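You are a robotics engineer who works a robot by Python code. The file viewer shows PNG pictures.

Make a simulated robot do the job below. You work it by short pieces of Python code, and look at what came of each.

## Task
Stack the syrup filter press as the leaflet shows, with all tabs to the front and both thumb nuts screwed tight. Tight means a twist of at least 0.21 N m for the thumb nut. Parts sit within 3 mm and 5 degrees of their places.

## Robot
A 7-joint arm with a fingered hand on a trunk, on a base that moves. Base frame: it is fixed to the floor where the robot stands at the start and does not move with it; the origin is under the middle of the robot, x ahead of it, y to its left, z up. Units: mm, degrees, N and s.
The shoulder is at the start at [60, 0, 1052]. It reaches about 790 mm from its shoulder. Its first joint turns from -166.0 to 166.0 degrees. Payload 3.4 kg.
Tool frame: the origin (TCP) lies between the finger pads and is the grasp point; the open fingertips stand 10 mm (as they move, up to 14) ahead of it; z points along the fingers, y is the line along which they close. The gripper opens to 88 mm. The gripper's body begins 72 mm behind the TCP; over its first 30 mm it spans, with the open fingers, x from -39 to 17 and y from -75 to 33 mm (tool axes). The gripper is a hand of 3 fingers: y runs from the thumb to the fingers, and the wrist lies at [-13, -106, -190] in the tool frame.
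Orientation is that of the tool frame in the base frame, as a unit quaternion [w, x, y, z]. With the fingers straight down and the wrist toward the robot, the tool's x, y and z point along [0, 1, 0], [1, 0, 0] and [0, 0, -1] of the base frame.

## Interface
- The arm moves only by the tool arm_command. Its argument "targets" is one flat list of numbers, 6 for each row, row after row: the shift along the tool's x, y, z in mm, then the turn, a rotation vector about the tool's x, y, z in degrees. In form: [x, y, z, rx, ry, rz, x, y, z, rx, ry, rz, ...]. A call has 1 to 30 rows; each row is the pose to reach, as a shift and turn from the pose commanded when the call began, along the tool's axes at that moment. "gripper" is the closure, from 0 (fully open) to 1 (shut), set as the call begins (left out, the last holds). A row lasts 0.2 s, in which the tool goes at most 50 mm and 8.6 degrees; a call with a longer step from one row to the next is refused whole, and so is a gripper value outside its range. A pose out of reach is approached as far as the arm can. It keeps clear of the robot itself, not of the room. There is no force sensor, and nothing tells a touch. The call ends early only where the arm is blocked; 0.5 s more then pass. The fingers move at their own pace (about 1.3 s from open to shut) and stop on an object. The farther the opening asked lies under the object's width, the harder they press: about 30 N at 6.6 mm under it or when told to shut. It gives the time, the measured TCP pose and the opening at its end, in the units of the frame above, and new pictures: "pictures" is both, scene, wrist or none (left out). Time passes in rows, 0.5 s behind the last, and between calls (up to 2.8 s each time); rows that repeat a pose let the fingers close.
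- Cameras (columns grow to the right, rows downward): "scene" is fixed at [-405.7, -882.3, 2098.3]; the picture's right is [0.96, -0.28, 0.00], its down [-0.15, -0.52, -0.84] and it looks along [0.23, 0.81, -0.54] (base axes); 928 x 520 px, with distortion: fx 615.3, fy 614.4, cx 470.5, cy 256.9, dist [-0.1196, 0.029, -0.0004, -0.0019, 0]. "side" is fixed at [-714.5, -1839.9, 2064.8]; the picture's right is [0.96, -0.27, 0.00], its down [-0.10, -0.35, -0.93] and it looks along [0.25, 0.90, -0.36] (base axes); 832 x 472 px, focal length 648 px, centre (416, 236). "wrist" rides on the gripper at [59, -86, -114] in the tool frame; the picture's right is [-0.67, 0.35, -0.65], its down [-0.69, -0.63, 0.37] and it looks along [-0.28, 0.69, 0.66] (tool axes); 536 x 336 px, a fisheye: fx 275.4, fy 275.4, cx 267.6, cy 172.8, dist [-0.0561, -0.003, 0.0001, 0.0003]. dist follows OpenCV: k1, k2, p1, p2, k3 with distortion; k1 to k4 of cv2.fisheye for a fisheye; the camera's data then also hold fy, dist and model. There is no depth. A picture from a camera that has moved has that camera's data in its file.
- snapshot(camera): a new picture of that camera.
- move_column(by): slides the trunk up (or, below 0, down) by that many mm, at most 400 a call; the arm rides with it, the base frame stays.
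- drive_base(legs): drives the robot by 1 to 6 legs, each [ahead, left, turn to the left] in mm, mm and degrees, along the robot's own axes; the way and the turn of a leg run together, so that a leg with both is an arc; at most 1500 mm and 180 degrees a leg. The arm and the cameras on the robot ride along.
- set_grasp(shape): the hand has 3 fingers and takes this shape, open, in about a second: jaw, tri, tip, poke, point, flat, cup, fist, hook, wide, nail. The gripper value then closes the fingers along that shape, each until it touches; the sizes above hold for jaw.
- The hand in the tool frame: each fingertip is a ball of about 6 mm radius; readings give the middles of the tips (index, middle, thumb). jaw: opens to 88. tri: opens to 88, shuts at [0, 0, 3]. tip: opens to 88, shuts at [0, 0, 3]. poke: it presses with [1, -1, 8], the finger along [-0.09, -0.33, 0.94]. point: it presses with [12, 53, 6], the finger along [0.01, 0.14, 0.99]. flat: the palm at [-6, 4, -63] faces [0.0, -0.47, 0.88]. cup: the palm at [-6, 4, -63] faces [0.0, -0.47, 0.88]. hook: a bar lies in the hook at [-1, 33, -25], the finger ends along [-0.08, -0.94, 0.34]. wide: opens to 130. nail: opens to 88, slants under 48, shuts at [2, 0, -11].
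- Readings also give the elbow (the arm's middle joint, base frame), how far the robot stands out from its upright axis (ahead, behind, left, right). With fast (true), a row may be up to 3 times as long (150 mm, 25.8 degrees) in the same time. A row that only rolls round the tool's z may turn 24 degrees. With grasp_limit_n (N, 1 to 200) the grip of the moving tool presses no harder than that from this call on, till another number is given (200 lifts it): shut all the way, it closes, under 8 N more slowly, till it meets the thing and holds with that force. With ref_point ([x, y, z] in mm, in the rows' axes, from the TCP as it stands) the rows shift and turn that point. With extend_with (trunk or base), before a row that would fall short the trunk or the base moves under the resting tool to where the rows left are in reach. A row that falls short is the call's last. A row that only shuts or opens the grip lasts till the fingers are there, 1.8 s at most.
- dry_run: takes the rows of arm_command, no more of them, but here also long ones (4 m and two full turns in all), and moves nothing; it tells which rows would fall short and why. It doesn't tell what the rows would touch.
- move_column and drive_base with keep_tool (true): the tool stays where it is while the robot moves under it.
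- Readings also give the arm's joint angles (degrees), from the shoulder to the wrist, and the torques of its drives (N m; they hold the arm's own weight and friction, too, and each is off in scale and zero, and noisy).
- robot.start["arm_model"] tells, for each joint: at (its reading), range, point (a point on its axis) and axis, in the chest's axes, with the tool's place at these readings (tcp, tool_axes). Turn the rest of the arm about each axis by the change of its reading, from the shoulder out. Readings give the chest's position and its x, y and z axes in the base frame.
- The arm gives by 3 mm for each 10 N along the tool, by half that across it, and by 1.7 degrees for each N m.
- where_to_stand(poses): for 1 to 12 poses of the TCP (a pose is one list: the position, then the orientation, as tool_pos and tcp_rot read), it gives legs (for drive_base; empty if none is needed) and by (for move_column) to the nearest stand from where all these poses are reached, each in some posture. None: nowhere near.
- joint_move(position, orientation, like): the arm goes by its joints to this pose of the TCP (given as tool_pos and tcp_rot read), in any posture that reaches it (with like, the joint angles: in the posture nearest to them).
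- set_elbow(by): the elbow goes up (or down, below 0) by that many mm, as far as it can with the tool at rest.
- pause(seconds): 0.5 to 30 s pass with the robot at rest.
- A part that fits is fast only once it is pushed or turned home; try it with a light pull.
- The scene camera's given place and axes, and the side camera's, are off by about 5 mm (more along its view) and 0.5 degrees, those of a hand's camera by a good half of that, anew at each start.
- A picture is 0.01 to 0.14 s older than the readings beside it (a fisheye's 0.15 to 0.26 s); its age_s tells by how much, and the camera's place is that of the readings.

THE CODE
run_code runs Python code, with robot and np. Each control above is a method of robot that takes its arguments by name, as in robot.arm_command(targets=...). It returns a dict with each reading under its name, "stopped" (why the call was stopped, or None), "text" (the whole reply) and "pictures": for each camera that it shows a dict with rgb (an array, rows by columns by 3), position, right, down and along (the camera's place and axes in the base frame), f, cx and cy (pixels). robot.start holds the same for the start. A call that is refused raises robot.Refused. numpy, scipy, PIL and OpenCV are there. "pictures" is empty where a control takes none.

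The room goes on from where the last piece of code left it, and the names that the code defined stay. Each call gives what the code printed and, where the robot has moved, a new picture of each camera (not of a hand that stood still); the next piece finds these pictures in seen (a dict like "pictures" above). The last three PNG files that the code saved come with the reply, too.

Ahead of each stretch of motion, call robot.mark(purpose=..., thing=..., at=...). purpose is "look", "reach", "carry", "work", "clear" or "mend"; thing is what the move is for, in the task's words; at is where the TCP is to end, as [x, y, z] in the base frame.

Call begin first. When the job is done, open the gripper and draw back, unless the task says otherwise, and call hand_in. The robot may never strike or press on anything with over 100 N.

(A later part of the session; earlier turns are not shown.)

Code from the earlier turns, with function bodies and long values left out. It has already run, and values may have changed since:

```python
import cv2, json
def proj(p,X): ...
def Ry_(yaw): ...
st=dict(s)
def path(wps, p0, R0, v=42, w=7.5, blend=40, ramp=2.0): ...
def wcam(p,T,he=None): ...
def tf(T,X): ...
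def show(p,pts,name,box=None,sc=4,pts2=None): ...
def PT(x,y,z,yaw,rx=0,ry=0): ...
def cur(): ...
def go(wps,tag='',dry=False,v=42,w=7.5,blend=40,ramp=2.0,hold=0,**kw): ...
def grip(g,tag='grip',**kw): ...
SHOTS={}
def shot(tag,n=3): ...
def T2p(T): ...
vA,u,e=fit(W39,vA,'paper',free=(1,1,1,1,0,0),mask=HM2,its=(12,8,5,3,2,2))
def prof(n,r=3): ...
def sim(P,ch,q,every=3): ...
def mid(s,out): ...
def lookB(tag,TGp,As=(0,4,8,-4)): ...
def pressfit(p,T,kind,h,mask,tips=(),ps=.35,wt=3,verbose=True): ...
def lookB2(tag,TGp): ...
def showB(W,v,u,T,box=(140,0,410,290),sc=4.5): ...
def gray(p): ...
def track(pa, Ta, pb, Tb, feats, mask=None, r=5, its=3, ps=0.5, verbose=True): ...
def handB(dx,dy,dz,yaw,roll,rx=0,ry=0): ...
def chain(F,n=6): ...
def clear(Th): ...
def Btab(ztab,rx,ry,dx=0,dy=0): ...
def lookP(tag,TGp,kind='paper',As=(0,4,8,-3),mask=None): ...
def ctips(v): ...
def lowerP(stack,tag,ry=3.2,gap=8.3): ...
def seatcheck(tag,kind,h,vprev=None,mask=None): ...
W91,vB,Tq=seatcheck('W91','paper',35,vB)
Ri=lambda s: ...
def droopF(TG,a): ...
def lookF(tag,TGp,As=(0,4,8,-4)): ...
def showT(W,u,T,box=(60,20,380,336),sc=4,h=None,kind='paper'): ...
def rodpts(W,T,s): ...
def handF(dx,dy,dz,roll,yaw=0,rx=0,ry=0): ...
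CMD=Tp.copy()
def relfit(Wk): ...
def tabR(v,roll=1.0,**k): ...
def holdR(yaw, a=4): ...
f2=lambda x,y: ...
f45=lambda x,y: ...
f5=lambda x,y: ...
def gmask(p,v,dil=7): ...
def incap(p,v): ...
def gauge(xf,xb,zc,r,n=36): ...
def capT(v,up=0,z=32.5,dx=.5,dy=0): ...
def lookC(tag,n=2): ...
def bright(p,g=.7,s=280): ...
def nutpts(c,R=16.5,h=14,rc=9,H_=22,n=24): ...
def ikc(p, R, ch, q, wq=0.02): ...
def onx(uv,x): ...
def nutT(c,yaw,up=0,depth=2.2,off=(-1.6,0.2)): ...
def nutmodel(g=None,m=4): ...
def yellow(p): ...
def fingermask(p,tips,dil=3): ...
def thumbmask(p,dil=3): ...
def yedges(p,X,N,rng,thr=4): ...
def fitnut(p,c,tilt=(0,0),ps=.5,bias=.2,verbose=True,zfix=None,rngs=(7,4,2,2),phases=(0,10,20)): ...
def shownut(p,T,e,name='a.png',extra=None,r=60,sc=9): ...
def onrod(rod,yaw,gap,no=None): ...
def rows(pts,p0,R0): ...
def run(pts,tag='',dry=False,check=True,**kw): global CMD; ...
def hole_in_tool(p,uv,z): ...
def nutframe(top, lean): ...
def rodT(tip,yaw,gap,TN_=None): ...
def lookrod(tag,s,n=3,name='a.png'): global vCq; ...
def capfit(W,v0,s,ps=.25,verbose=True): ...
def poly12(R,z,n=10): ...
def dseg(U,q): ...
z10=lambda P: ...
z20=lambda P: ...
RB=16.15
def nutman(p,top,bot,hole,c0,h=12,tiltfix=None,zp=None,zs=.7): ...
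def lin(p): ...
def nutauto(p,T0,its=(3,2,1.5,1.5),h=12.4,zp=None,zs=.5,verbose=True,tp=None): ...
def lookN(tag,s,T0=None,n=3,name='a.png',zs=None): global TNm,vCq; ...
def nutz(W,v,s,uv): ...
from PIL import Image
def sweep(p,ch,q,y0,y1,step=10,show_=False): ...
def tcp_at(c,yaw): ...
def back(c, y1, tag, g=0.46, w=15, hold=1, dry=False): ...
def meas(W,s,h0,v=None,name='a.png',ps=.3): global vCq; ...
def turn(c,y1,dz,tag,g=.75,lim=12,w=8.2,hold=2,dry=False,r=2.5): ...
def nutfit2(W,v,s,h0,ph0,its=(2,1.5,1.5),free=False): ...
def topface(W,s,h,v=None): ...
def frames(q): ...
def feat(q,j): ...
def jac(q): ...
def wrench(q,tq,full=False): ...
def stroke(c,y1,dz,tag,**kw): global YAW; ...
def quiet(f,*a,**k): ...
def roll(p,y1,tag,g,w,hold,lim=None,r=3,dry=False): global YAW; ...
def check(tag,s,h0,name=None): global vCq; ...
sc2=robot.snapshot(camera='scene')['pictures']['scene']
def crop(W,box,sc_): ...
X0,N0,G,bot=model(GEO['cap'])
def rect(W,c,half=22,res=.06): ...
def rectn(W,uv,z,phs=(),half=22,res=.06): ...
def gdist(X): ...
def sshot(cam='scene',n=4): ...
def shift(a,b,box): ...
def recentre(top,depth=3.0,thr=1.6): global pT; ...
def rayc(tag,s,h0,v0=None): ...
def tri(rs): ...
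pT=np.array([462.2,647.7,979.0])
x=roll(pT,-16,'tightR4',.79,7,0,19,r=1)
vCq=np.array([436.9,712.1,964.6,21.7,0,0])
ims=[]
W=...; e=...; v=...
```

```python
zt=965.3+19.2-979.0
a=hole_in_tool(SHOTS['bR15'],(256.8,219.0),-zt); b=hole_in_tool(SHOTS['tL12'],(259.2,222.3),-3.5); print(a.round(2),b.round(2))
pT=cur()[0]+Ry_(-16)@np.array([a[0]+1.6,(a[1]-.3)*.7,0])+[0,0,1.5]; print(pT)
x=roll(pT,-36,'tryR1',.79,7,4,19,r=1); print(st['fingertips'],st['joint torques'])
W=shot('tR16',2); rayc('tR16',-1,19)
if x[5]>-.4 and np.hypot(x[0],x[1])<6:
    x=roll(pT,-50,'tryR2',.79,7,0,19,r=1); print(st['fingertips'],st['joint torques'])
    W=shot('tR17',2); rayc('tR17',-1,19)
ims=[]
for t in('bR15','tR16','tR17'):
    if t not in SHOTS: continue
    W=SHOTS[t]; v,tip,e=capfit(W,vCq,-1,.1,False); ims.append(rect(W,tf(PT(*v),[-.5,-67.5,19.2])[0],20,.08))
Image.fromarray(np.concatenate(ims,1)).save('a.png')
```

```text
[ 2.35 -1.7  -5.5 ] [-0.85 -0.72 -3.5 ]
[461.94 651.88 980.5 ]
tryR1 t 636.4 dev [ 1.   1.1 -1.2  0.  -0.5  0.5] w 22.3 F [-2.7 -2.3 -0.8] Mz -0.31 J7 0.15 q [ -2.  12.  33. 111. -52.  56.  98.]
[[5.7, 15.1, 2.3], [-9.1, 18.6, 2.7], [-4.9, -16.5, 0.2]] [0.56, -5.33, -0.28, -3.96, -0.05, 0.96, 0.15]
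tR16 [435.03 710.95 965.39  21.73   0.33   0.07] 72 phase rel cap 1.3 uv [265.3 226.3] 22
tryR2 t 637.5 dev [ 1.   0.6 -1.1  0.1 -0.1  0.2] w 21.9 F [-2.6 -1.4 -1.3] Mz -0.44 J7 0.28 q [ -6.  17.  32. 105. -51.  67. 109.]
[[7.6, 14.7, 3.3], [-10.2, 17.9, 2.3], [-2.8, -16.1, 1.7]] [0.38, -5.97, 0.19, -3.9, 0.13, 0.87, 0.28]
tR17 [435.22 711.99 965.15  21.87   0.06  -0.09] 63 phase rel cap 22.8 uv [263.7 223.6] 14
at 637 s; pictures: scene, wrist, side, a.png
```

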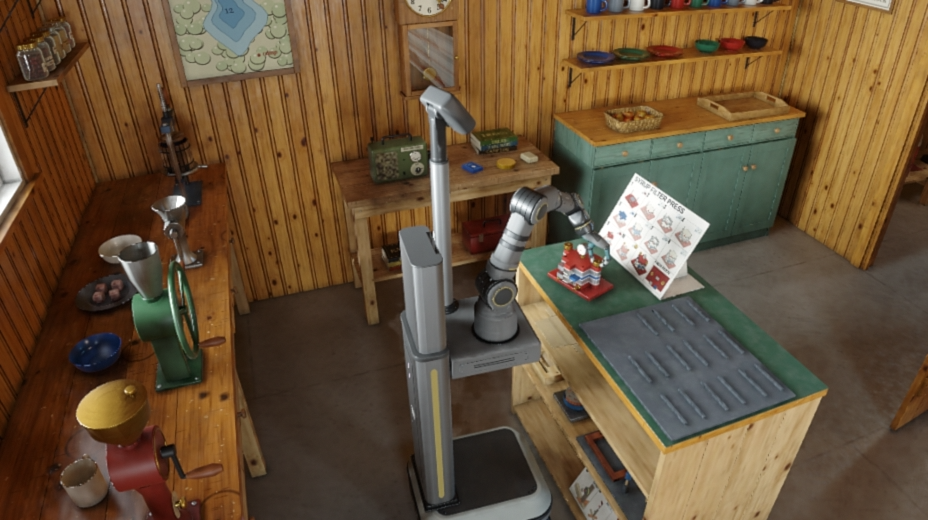

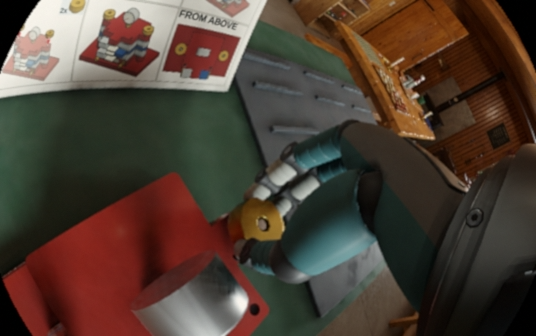

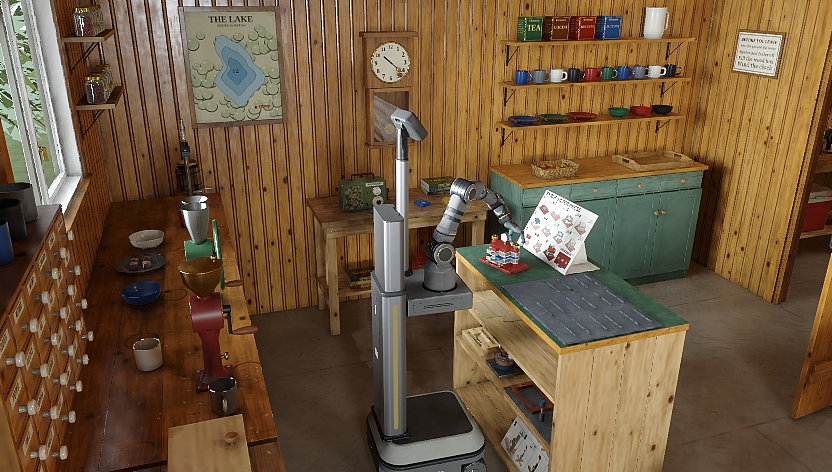

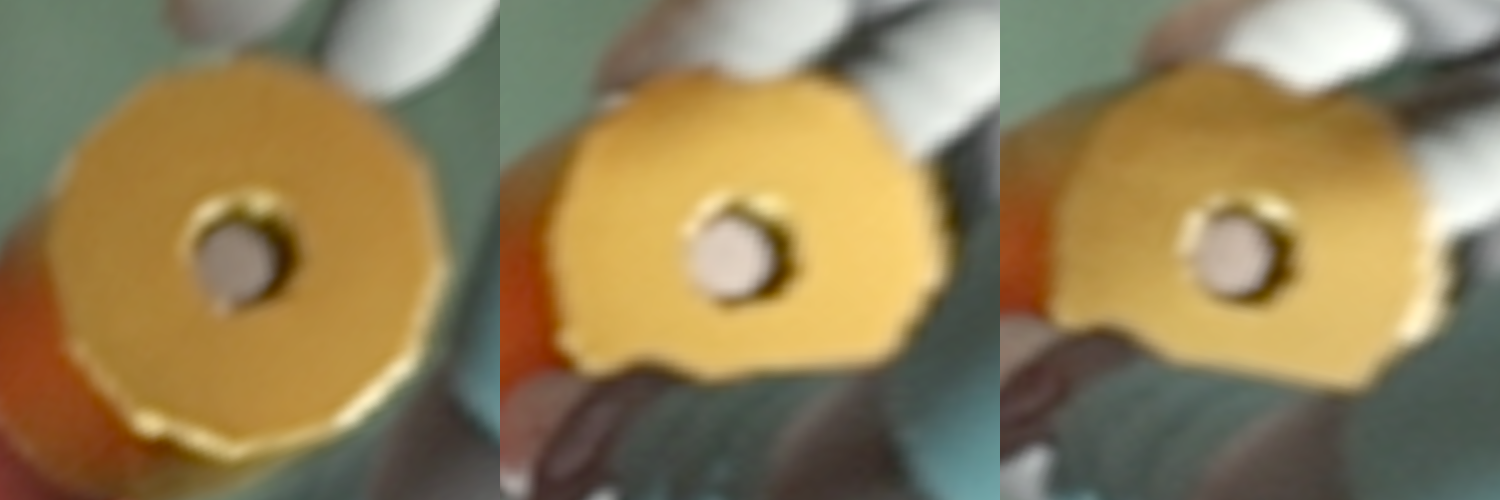

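```python
import matplotlib; matplotlib.use('Agg')
def nutpose(tag,s,h0,v0):
    W=SHOTS[tag]; v,tip,e=capfit(W,v0,s,.15,False); Tc=PT(*v); best=None
    for ph in(0,10,20):
        T0_=Tc@PT(-.4,s*68.05+.5,h0,ph); T_,e2=nutauto(W,T0_,its=(3,2,1.5,1.5),verbose=False,tp=.1,zp=T0_[2,3],zs=.1)
        x=np.mean(np.minimum([min(abs(dseg(proj(W,tf(T_,poly12(RB+.1,z))),q)) for z in(-.35,-12.1)) for q in e2],.6))-.01*len(e2)
        if best is None or x<best[0]: best=(x,T_,e2)
    return best[1],v
ims=[]; vA=np.array([435.6,721.5,965.6,20.3,0,0]); vB=np.array([436.5,711.3,965.,22,0,0])
for t,s,v0 in(('bR7',-1,vA),('bR8',-1,vA),('bR9',-1,vA),('bR10',-1,vA),('bR11',-1,vB),('bR15',-1,vB),('tL9',1,vB),('bL9',1,vB),('tL10',1,vB),('tL12',1,vB)):
    W=SHOTS[t]; T_,v=nutpose(t,s,19.3,v0); a=T_[:3,3]; d=a-W['position']; d[2]=0; d/=np.linalg.norm(d); tt=np.array([d[1],-d[0],0])
    U,V=np.meshgrid(np.arange(-7,7,.04),np.arange(7,-7,-.04)); X=a+U[...,None]*tt+V[...,None]*d
    uv=proj(W,X.reshape(-1,3)).reshape(*U.shape,2).astype(np.float32); raw=cv2.remap(W['rgb'].astype(np.float32),uv[...,0],uv[...,1],cv2.INTER_CUBIC)
    bl=raw[...,2]/(raw[...,0]+5); pr=bl[:,150:200].mean(1); vv=V[:,0]; k=pr.argmax(); lo=np.median(pr[:40]); thr=(pr[k]+lo)/2
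    i0=k
    while i0>0 and pr[i0]>thr: i0-=1
    i1=k
    while i1<len(pr)-1 and pr[i1]>thr: i1+=1
    print(t,'far edge',vv[i0].round(2),'near edge',vv[i1].round(2),'span',(vv[i0]-vv[i1]).round(2))
    im=cv2.remap(bright(W,.6,300)['rgb'],uv[...,0],uv[...,1],cv2.INTER_CUBIC).copy(); im[::25,::3]=0; cv2.putText(im,t,(5,22),0,.7,(255,255,255),2); ims.append(im)
Image.fromarray(np.concatenate([np.concatenate(ims[:5],1),np.concatenate(ims[5:],1)],0)).save('a.png')
vCq=vB.copy()
print(tri([rayc(t,-1,19.2) for t in('bR11','tR12','bR15','tR16')]))
```

```text
Traceback (most recent call last):
  File "code285", line 1, in <module>
    import matplotlib; matplotlib.use('Agg')
    ^^^^^^^^^^^^^^^^^
ModuleNotFoundError: No module named 'matplotlib'
at 637 s; pictures: none, as the robot has not moved
```

```python
def nutpose(tag,s,h0,v0):
    W=SHOTS[tag]; v,tip,e=capfit(W,v0,s,.15,False); Tc=PT(*v); best=None
    for ph in(0,10,20):
        T0_=Tc@PT(-.4,s*68.05+.5,h0,ph); T_,e2=nutauto(W,T0_,its=(3,2,1.5,1.5),verbose=False,tp=.1,zp=T0_[2,3],zs=.1)
        x=np.mean(np.minimum([min(abs(dseg(proj(W,tf(T_,poly12(RB+.1,z))),q)) for z in(-.35,-12.1)) for q in e2],.6))-.01*len(e2)
        if best is None or x<best[0]: best=(x,T_,e2)
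    return best[1],v
ims=[]; vA=np.array([435.6,721.5,965.6,20.3,0,0]); vB=np.array([436.5,711.3,965.,22,0,0])
for t,s,v0 in(('bR7',-1,vA),('bR8',-1,vA),('bR9',-1,vA),('bR10',-1,vA),('bR11',-1,vB),('bR15',-1,vB),('tL9',1,vB),('bL9',1,vB),('tL10',1,vB),('tL12',1,vB)):
    W=SHOTS[t]; T_,v=nutpose(t,s,19.3,v0); a=T_[:3,3]; d=a-W['position']; d[2]=0; d/=np.linalg.norm(d); tt=np.array([d[1],-d[0],0])
    U,V=np.meshgrid(np.arange(-7,7,.04),np.arange(7,-7,-.04)); X=a+U[...,None]*tt+V[...,None]*d
    uv=proj(W,X.reshape(-1,3)).reshape(*U.shape,2).astype(np.float32); raw=cv2.remap(W['rgb'].astype(np.float32),uv[...,0],uv[...,1],cv2.INTER_CUBIC)
    bl=raw[...,2]/(raw[...,0]+5); pr=bl[:,150:200].mean(1); vv=V[:,0]; k=pr.argmax(); lo=np.median(pr[:40]); thr=(pr[k]+lo)/2
    i0=k
    while i0>0 and pr[i0]>thr: i0-=1
    i1=k
    while i1<len(pr)-1 and pr[i1]>thr: i1+=1
    print(t,'far edge',vv[i0].round(2),'near edge',vv[i1].round(2),'span',(vv[i0]-vv[i1]).round(2))
    im=cv2.remap(bright(W,.6,300)['rgb'],uv[...,0],uv[...,1],cv2.INTER_CUBIC).copy(); im[::25,::3]=0; cv2.putText(im,t,(5,22),0,.7,(255,255,255),2); ims.append(im)
Image.fromarray(np.concatenate([np.concatenate(ims[:5],1),np.concatenate(ims[5:],1)],0)).save('a.png')
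vCq=vB.copy()
print(tri([rayc(t,-1,19.2) for t in('bR11','tR12','bR15','tR16')]))
```

```text
bR7 far edge 0.16 near edge -3.44 span 3.6
bR8 far edge -0.0 near edge -5.56 span 5.56
bR9 far edge 0.8 near edge -5.04 span 5.84
bR10 far edge 1.0 near edge -5.44 span 6.44
bR11 far edge 0.72 near edge -4.52 span 5.24
bR15 far edge 1.48 near edge -4.44 span 5.92
tL9 far edge 1.36 near edge -4.76 span 6.12
bL9 far edge 0.64 near edge -4.08 span 4.72
tL10 far edge 0.8 near edge -4.76 span 5.56
tL12 far edge 1.08 near edge -4.68 span 5.76
bR11 [436.72 710.38 962.68  22.39   0.09   0.12] 141 phase rel cap 8.0 uv [257.7 222.9] 28
tR12 [435.82 711.48 964.87  21.99   0.38   0.14] 131 phase rel cap 23.7 uv [257.2 218.5] 21
bR15 [435.89 712.59 965.31  22.65   0.27  -0.22] 114 phase rel cap 4.8 uv [256.8 219. ] 27
tR16 [435.02 710.95 965.39  21.73   0.32   0.06] 73 phase rel cap 1.2 uv [265.4 226.4] 22
(array([ -0.87, -66.85,  19.9 ]), [0.35, 0.22, 0.3, 0.49])
at 637 s; pictures: a.png
```

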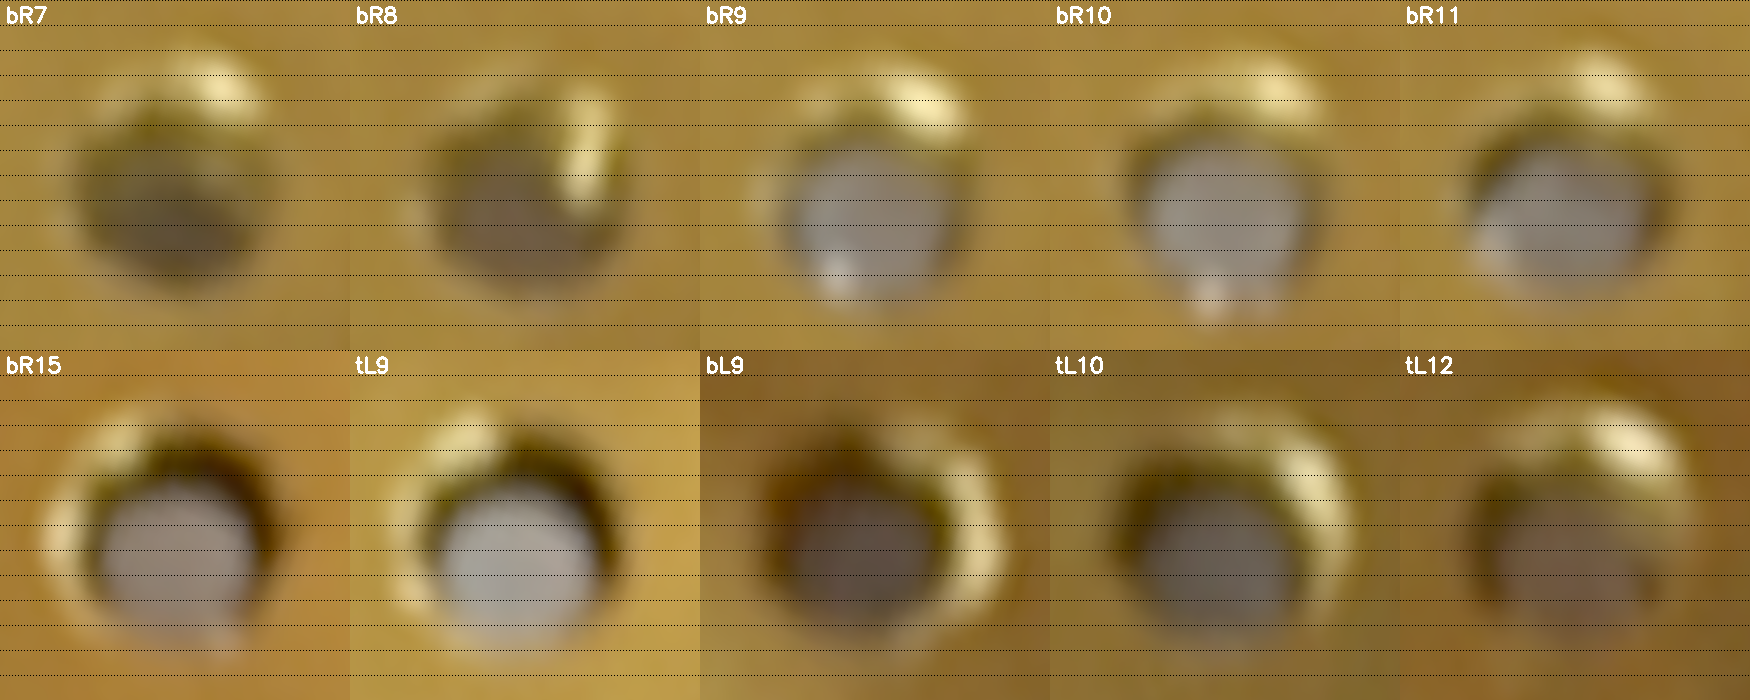

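```python
for k,y_ in enumerate((-66,-82)):
    x=roll(pT,y_,f'tryR{3+k}',.80,7,0,20,r=1); print(st['fingertips'],st['joint torques'])
    W=shot(f'tR{18+k}',2); rayc(f'tR{18+k}',-1,19.5)
    if x[5]<-.52 or np.hypot(x[0],x[1])>6: break
ims=[]
for t in('tR16','tR17','tR18','tR19'):
    if t not in SHOTS: continue
    W=SHOTS[t]; v,tip,e=capfit(W,vCq,-1,.1,False); ims.append(rect(W,tf(PT(*v),[-.8,-67.,19.7])[0],20,.09))
Image.fromarray(np.concatenate(ims,1)).save('a.png')
```

```text
tryR3 t 638.6 dev [-0.2 -1.5 -0.8 -0.1 -0.1  0.3] w 22.3 F [-0.6  2.6 -1. ] Mz -0.49 J7 0.38 q [ -7.  24.  32.  97. -50.  79. 121.]
[[6.3, 16.9, 3.3], [-9.8, 18.5, 2.9], [-0.8, -16.9, 1.2]] [-0.71, -6.68, 1.99, -5.51, 0.27, 0.04, 0.38]
tR18 [437.92 713.97 964.91  21.13   0.     0.02] 26 phase rel cap 1.9 uv [259.8 222. ] 9
tryR4 t 639.9 dev [ 1.4  0.1 -1.2  0.   0.   0.1] w 20.8 F [-2.9  4.   0.6] Mz -0.24 J7 0.05 q [-11.  30.  29.  88. -45.  90. 131.]
[[3.8, 13.8, 1.7], [-9.4, 15.3, 2.3], [12.3, -9.0, -0.4]] [-1.18, -8.41, 4.1, -5.29, 0.82, 0.1, 0.05]
tR19 [437.09 713.76 965.64  21.81  -0.18  -0.56] 67 phase rel cap 18.9 uv [261.4 219.7] 9
at 640 s; pictures: scene, wrist, side, a.png
```

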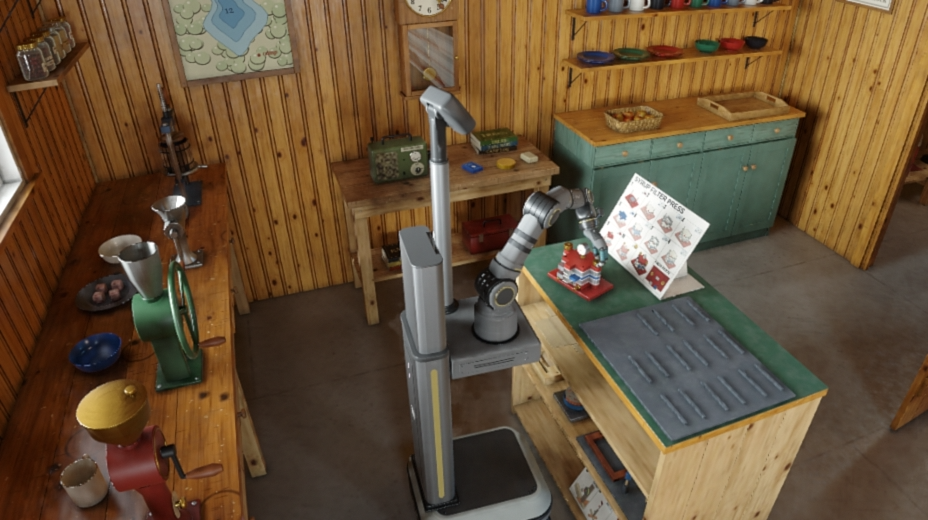

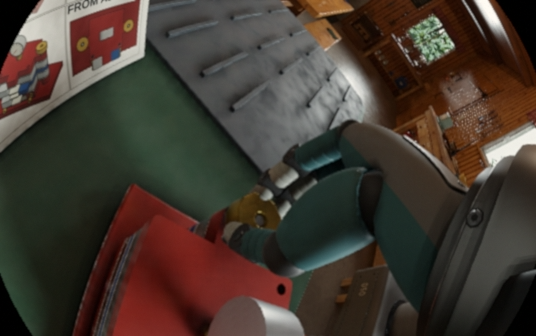

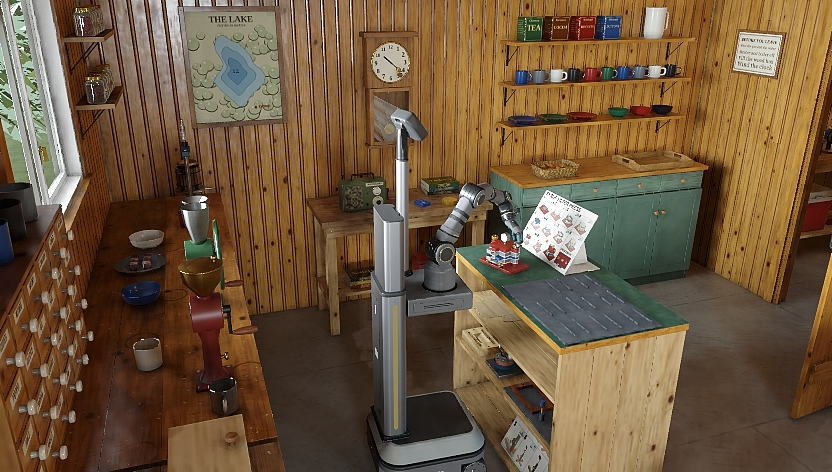

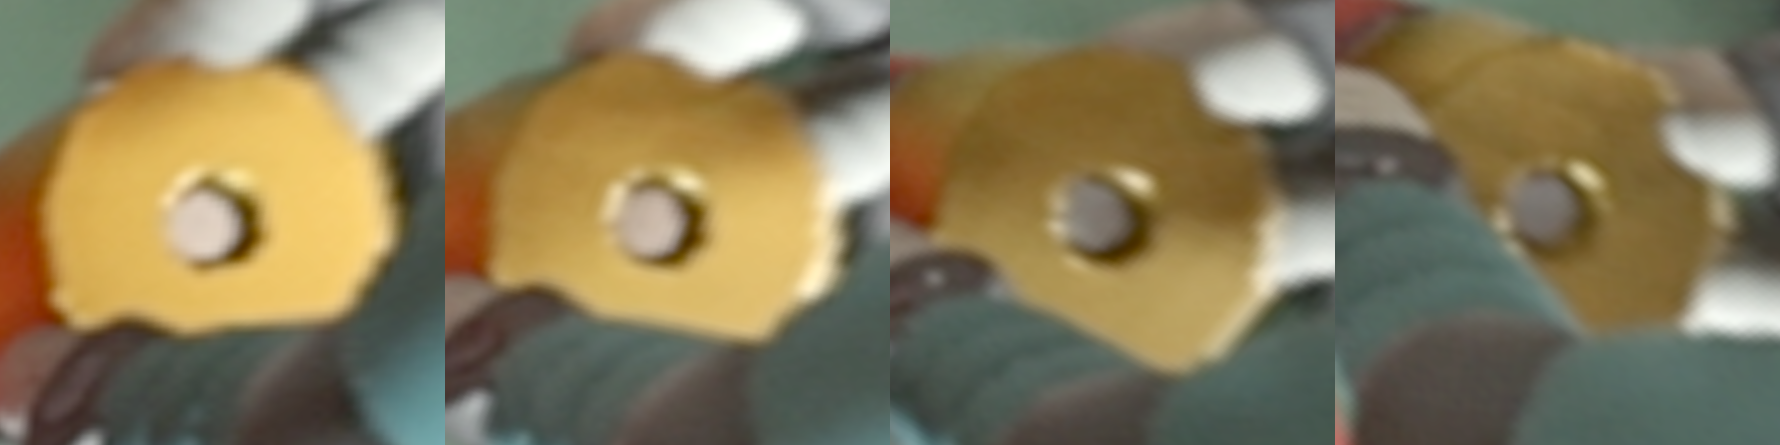

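```python
pE=np.array([365.,650.,1110.])
robot.mark(purpose='clear',thing='thumb nut',at=[float(a) for a in pE])
p0_=cur()[0]
pts=[(p0_,Ry_(-82))]*2+path([(p0_+[1,-3,35],Ry_(-82)),(p0_+[-4,-8,72],Ry_(-74))],*cur(),v=30,w=8,blend=15,ramp=1.5)
run(pts,'relR2',gripper=.45)
go([(pE,Ry_(0))],'away',gripper=0.)
W=shot('end',4); Image.fromarray(bright(W,.6,290)['rgb']).resize((1608,1008),Image.BICUBIC).save('a.png')
sc5=sshot(); Image.fromarray(sc5['rgb']).crop((500,160,840,450)).resize((1360,1160),Image.BICUBIC).save('b.png')
```

```text
relR2 | t 642.9 cmd [ 457.94  643.88 1052.5 ] [-74.   0.   0.] dev [ 0.1  3.2  0.   0.   0.  -0.4] w 47.4 q [-8.9, 21.3, 30.5, 86.0, -44.2, 92.5, 118.1] tq [-0.21, -7.51, 1.3, -5.05, -0.46, 0.22, 0.0] 
away | t 646.7 cmd [ 365.  650. 1110.] [0. 0. 0.] dev [ 1.3  0.8  0.5 -0.1  0.1 -0.5] w 81.6 q [-11.6, -25.5, 15.1, 121.6, -12.6, 50.5, 32.6] tq [-0.11, -1.17, -0.28, -6.15, -0.25, -0.33, 0.05]
at 648 s; pictures: scene, wrist, side, a.png, b.png
```

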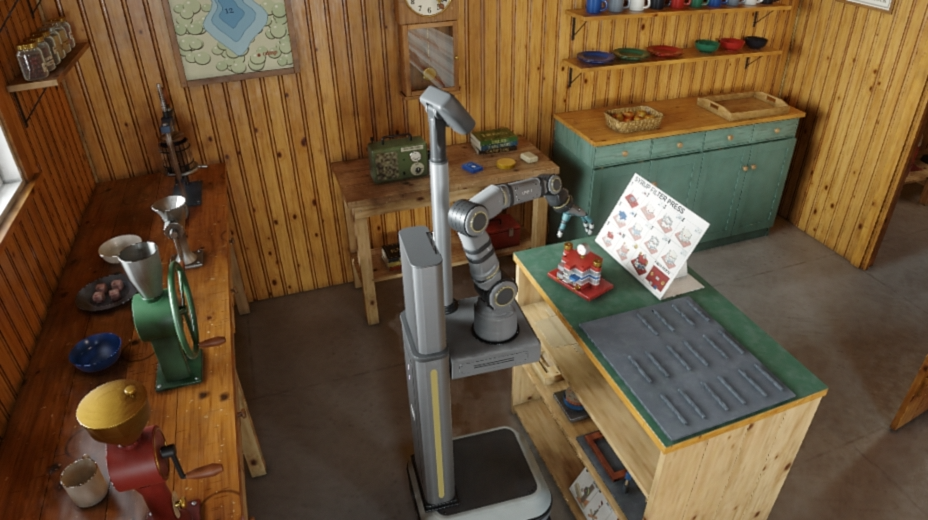

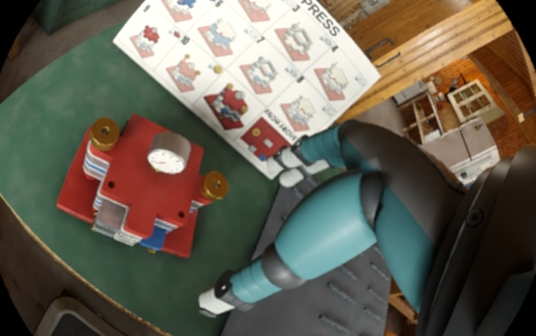

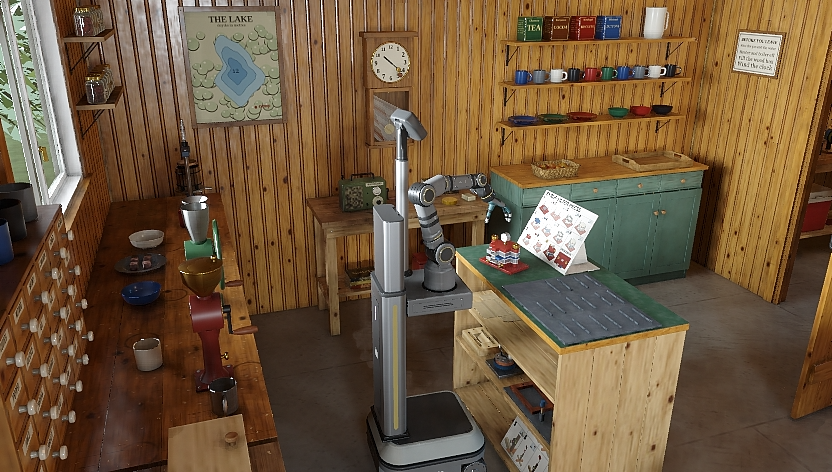

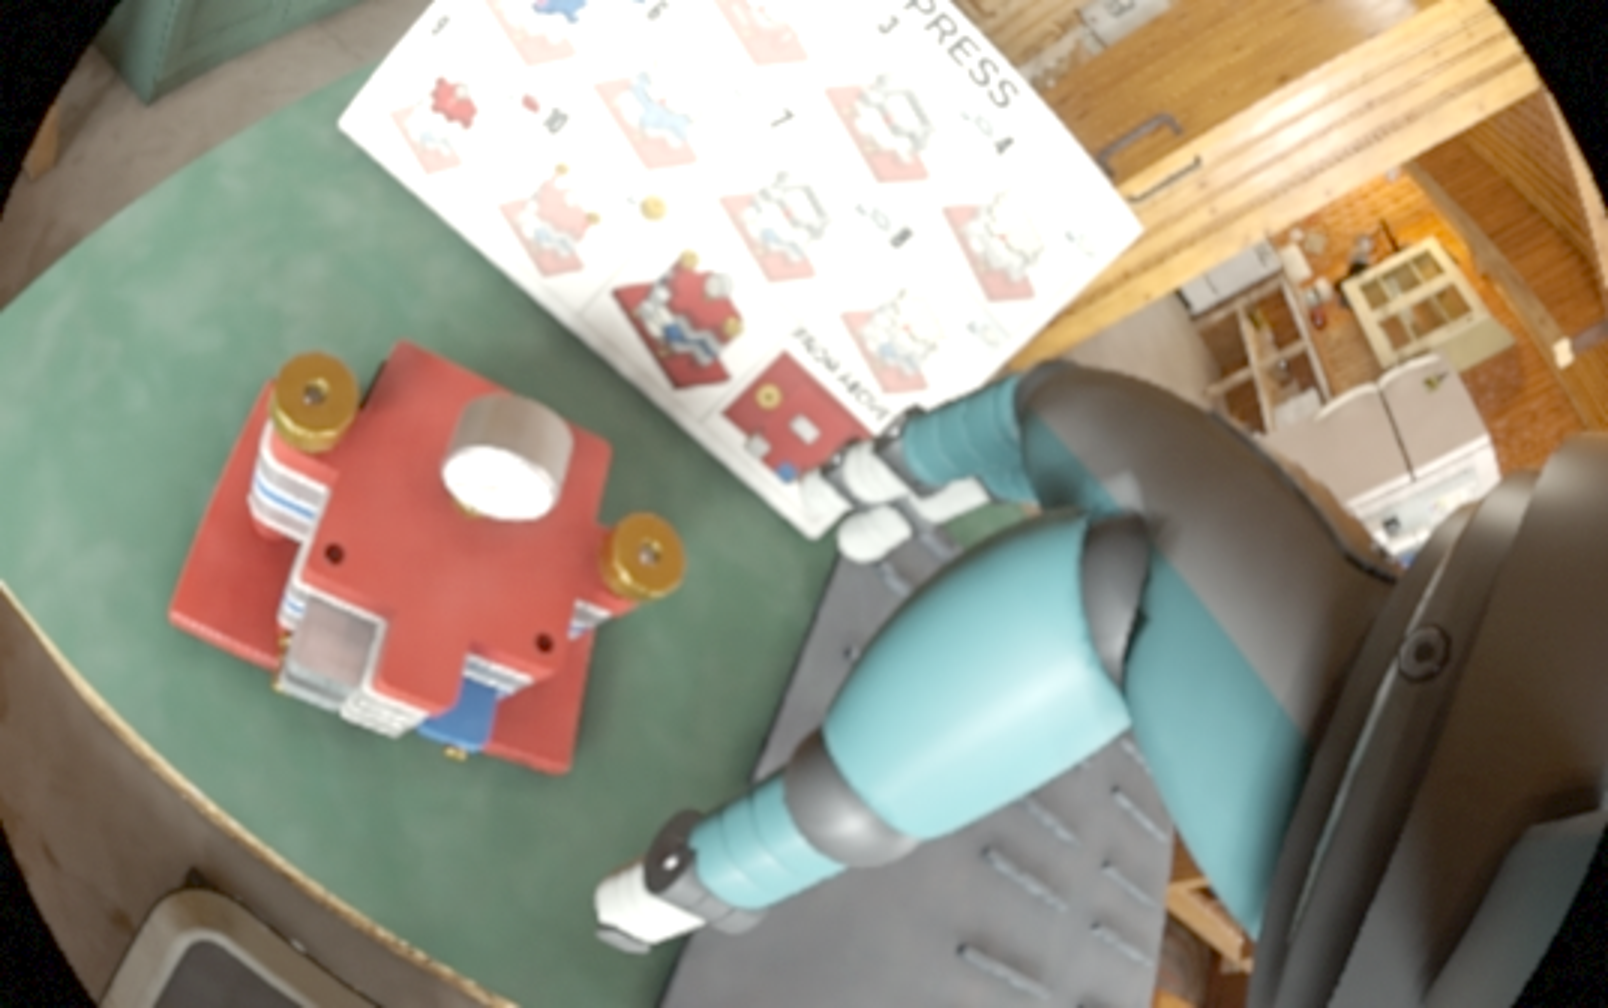

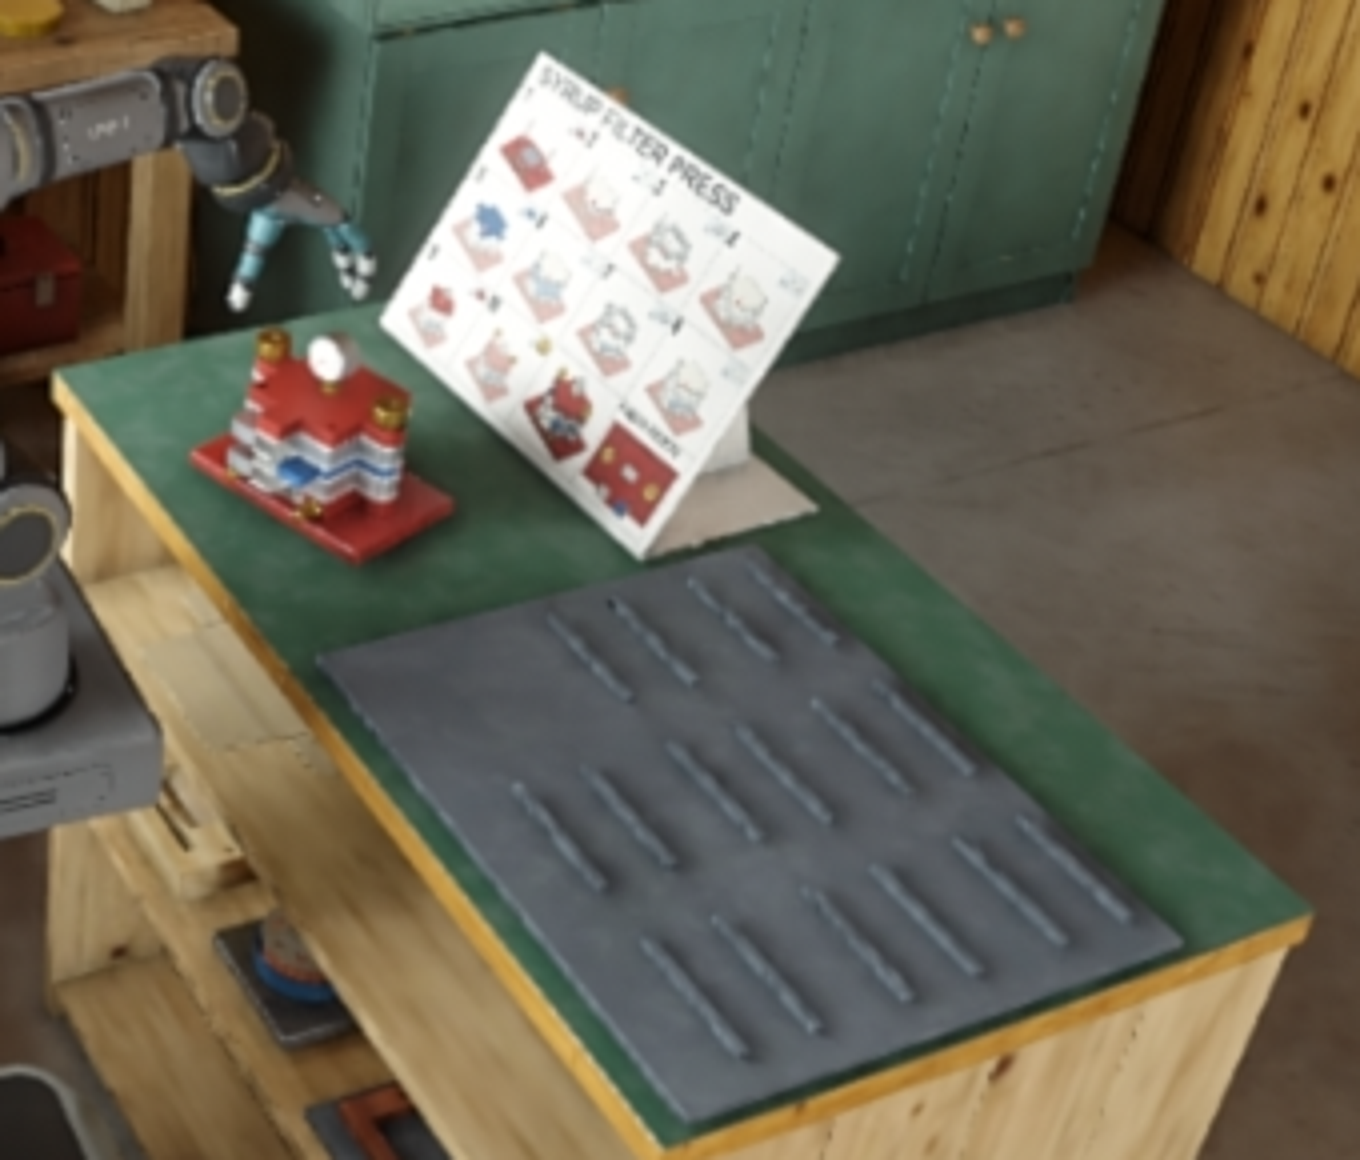

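```python
W2=shot('end2',4)
for W_ in(SHOTS['end'],W2): v,tip,e=capfit(W_,vCq,1,1.)
print(np.abs(W2['rgb'].astype(int)-SHOTS['end']['rgb'])[110:260,50:235].mean().round(2))
for nm,box in(('front-right corner',(578,290,596,303)),('left corner',(543,264,554,277))): print(nm,shift(sc2,sc5,box))
Image.fromarray(np.concatenate([crop(SHOTS['end'],(45,100,245,270),4.5),crop(W2,(45,100,245,270),4.5)],1)).save('a.png')
```

```text
cap [435.8  712.95 965.17  22.68   0.13  -0.7    1.04] n 136 mad 0.12 tip [409.39 775.63 980.63]
cap [435.57 712.9  965.27  22.71   0.33  -0.8    1.16] n 138 mad 0.12 tip [409.13 775.51 980.96]
4.61
front-right corner [2.19 1.45]
left corner [0.9  1.88]
at 651 s; pictures: a.png
```

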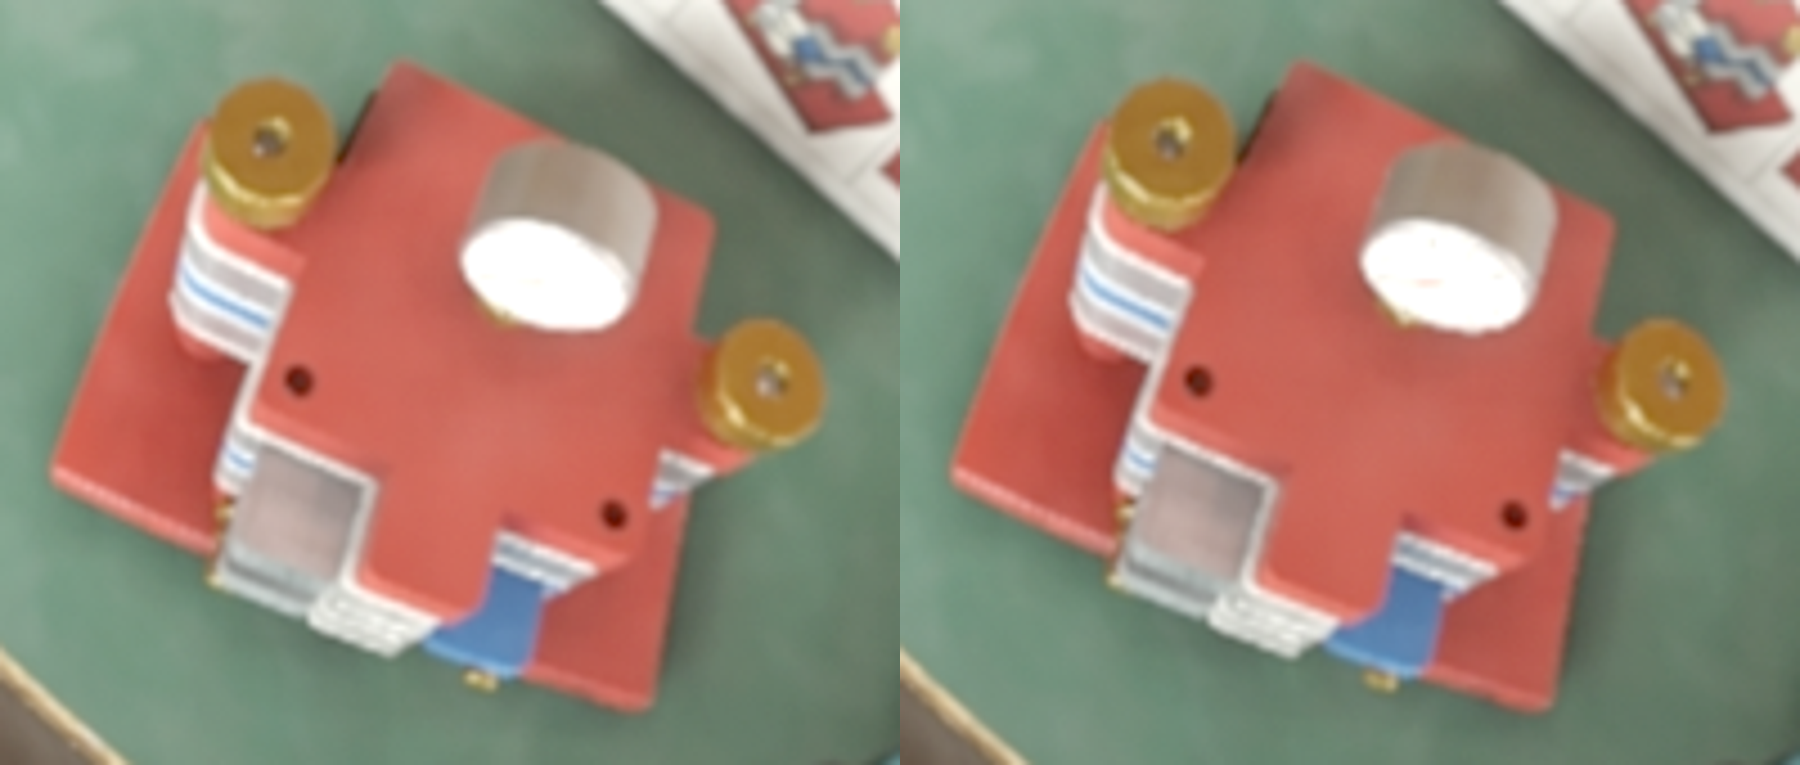

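```python
W3=shot('end3',4); W4=shot('end4',4)
for W_ in(W3,W4): v,tip,e=capfit(W_,vCq,1,1.)
def nd(a,b):
    A=a['rgb'].astype(float); B=b['rgb'].astype(float); B*=A.mean((0,1))/B.mean((0,1)); return np.clip(128+4*(A-B),0,255).astype(np.uint8)
Image.fromarray(np.concatenate([nd(SHOTS['end'],W2),nd(W2,W4)],1)).resize((2144,672)).save('a.png')
```

```text
cap [435.69 712.87 965.08  22.68   0.25  -0.86   1.11] n 135 mad 0.13 tip [409.26 775.51 980.68]
cap [435.62 712.85 965.21  22.69   0.27  -0.82   1.15] n 136 mad 0.14 tip [409.19 775.48 980.83]
at 654 s; pictures: none, as the robot has not moved
```

```python
W5=shot('end5',4); v,tip,e=capfit(W5,vCq,1,1.)
Image.fromarray(nd(SHOTS['end'],W2)).resize((1072,672)).save('a.png'); Image.fromarray(nd(W2,W5)).resize((1072,672)).save('b.png')
```

```text
cap [435.45 712.85 965.58  22.66   0.3   -0.72   1.11] n 137 mad 0.15 tip [409.09 775.5  981.23]
at 657 s; pictures: a.png, b.png
```

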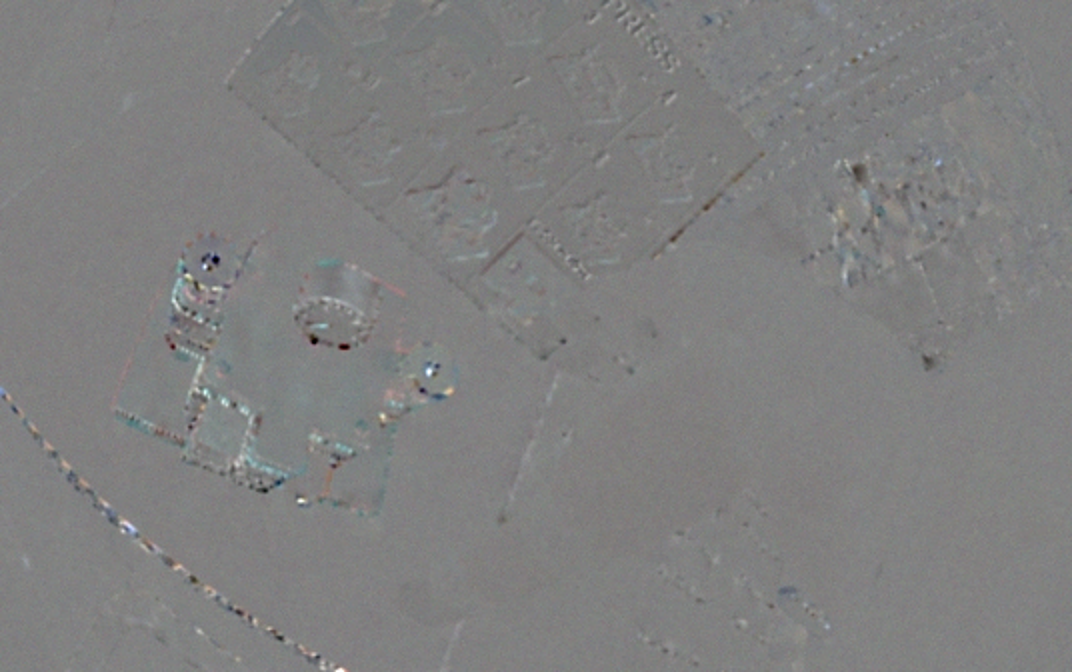

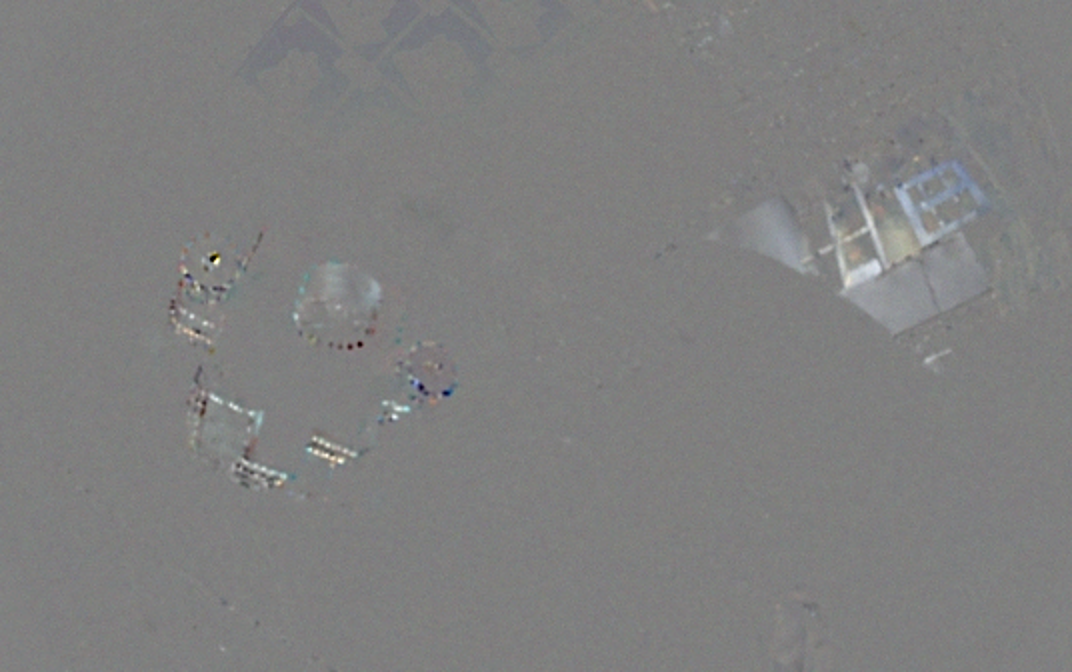

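```python
W6=shot('end6',4); v,tip,e=capfit(W6,vCq,1,.5); Tc=PT(*v); rows_=[]
for s in(1,-1):
    ims=[]; out=[]
    for t in('end','end2','end3','end4','end5','end6'):
        W=SHOTS[t]; c=tf(Tc,[-.7,s*68.05+.7,19.6])[0]; ims.append(rect(W,c,21,.15))
        T_,_=nutpose(t,s,19.6,v); out.append(round((T2p(T_)[3]-v[3])%30,1))
    print(s,out); rows_.append(np.concatenate(ims,1))
Image.fromarray(np.concatenate(rows_,0)).save('a.png')
```

```text
cap [435.57 712.84 965.25  22.62   0.28  -0.87   1.15] n 135 mad 0.15 tip [409.2  775.49 980.87]
1 [np.float64(22.0), np.float64(0.2), np.float64(9.9), np.float64(11.5), np.float64(20.5), np.float64(6.7)]
-1 [np.float64(13.5), np.float64(8.6), np.float64(13.8), np.float64(16.0), np.float64(18.5), np.float64(22.8)]
at 660 s; pictures: a.png
```

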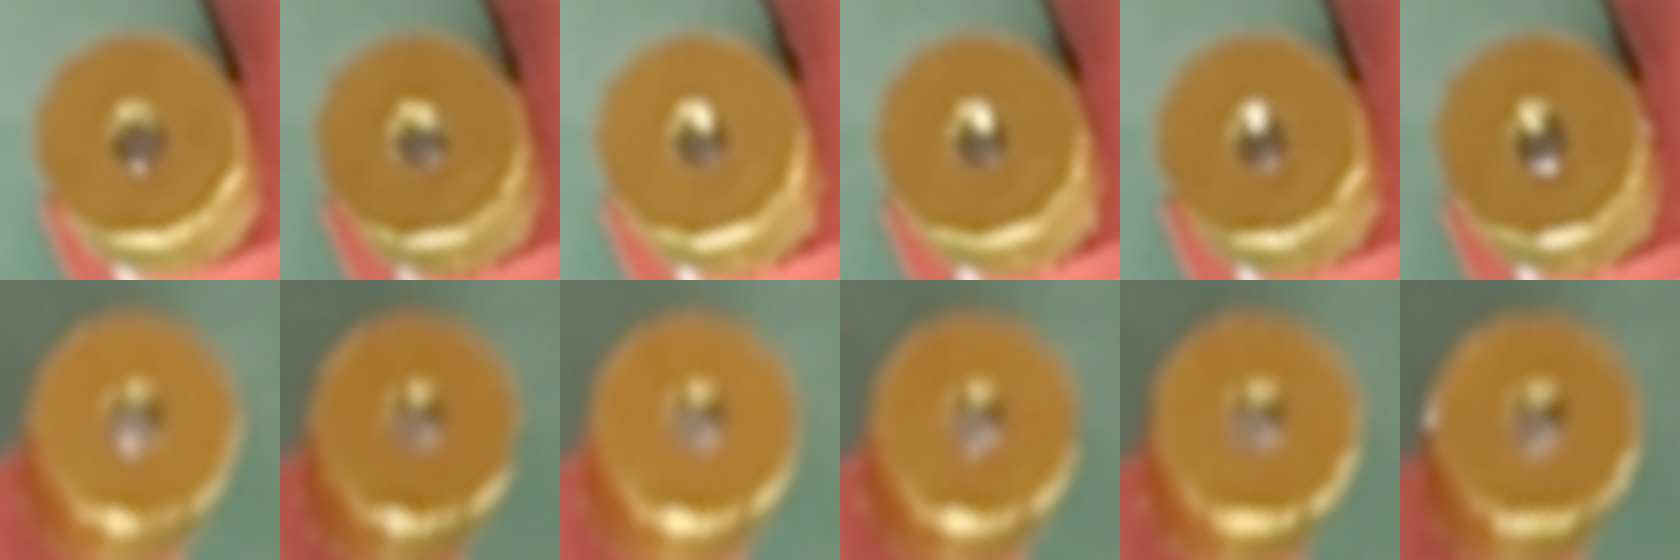

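```python
import time
def one():
    r=robot.snapshot(camera='wrist'); p=wcam(dict(r['pictures']['wrist']),CMD); p['T']=CMD.copy(); p['tips']=st['fingertips']; return p,r
S=[]; 
for k in range(10):
    p,r=one(); S.append(p)
    if k==0: print(r['text'],r['taken'])
    if k<9: robot.pause(seconds=.5)
print(r['text'])
for k,p in enumerate(S): SHOTS[f's{k}']=p
rows_=[]
for s in(1,-1):
    ims=[]; out=[]
    for k in range(10):
        ims.append(rect(S[k],tf(Tc,[-.7,s*68.05+.7,19.6])[0],21,.24)); T_,_=nutpose(f's{k}',s,19.6,v); out.append(float(round((T2p(T_)[3]-v[3])%30,1)))
    print(s,out); rows_.append(np.concatenate(ims,1))
Image.fromarray(np.concatenate(rows_,0)).save('a.png')
```

```text
taken 
taken
1 [20.2, 22.7, 26.9, 0.7, 3.1, 6.1, 11.7, 12.2, 10.9, 10.6]
-1 [16.9, 0.8, 6.5, 11.4, 7.8, 8.5, 10.0, 10.1, 7.5, 7.6]
at 669 s; pictures: scene, wrist, side, a.png
```

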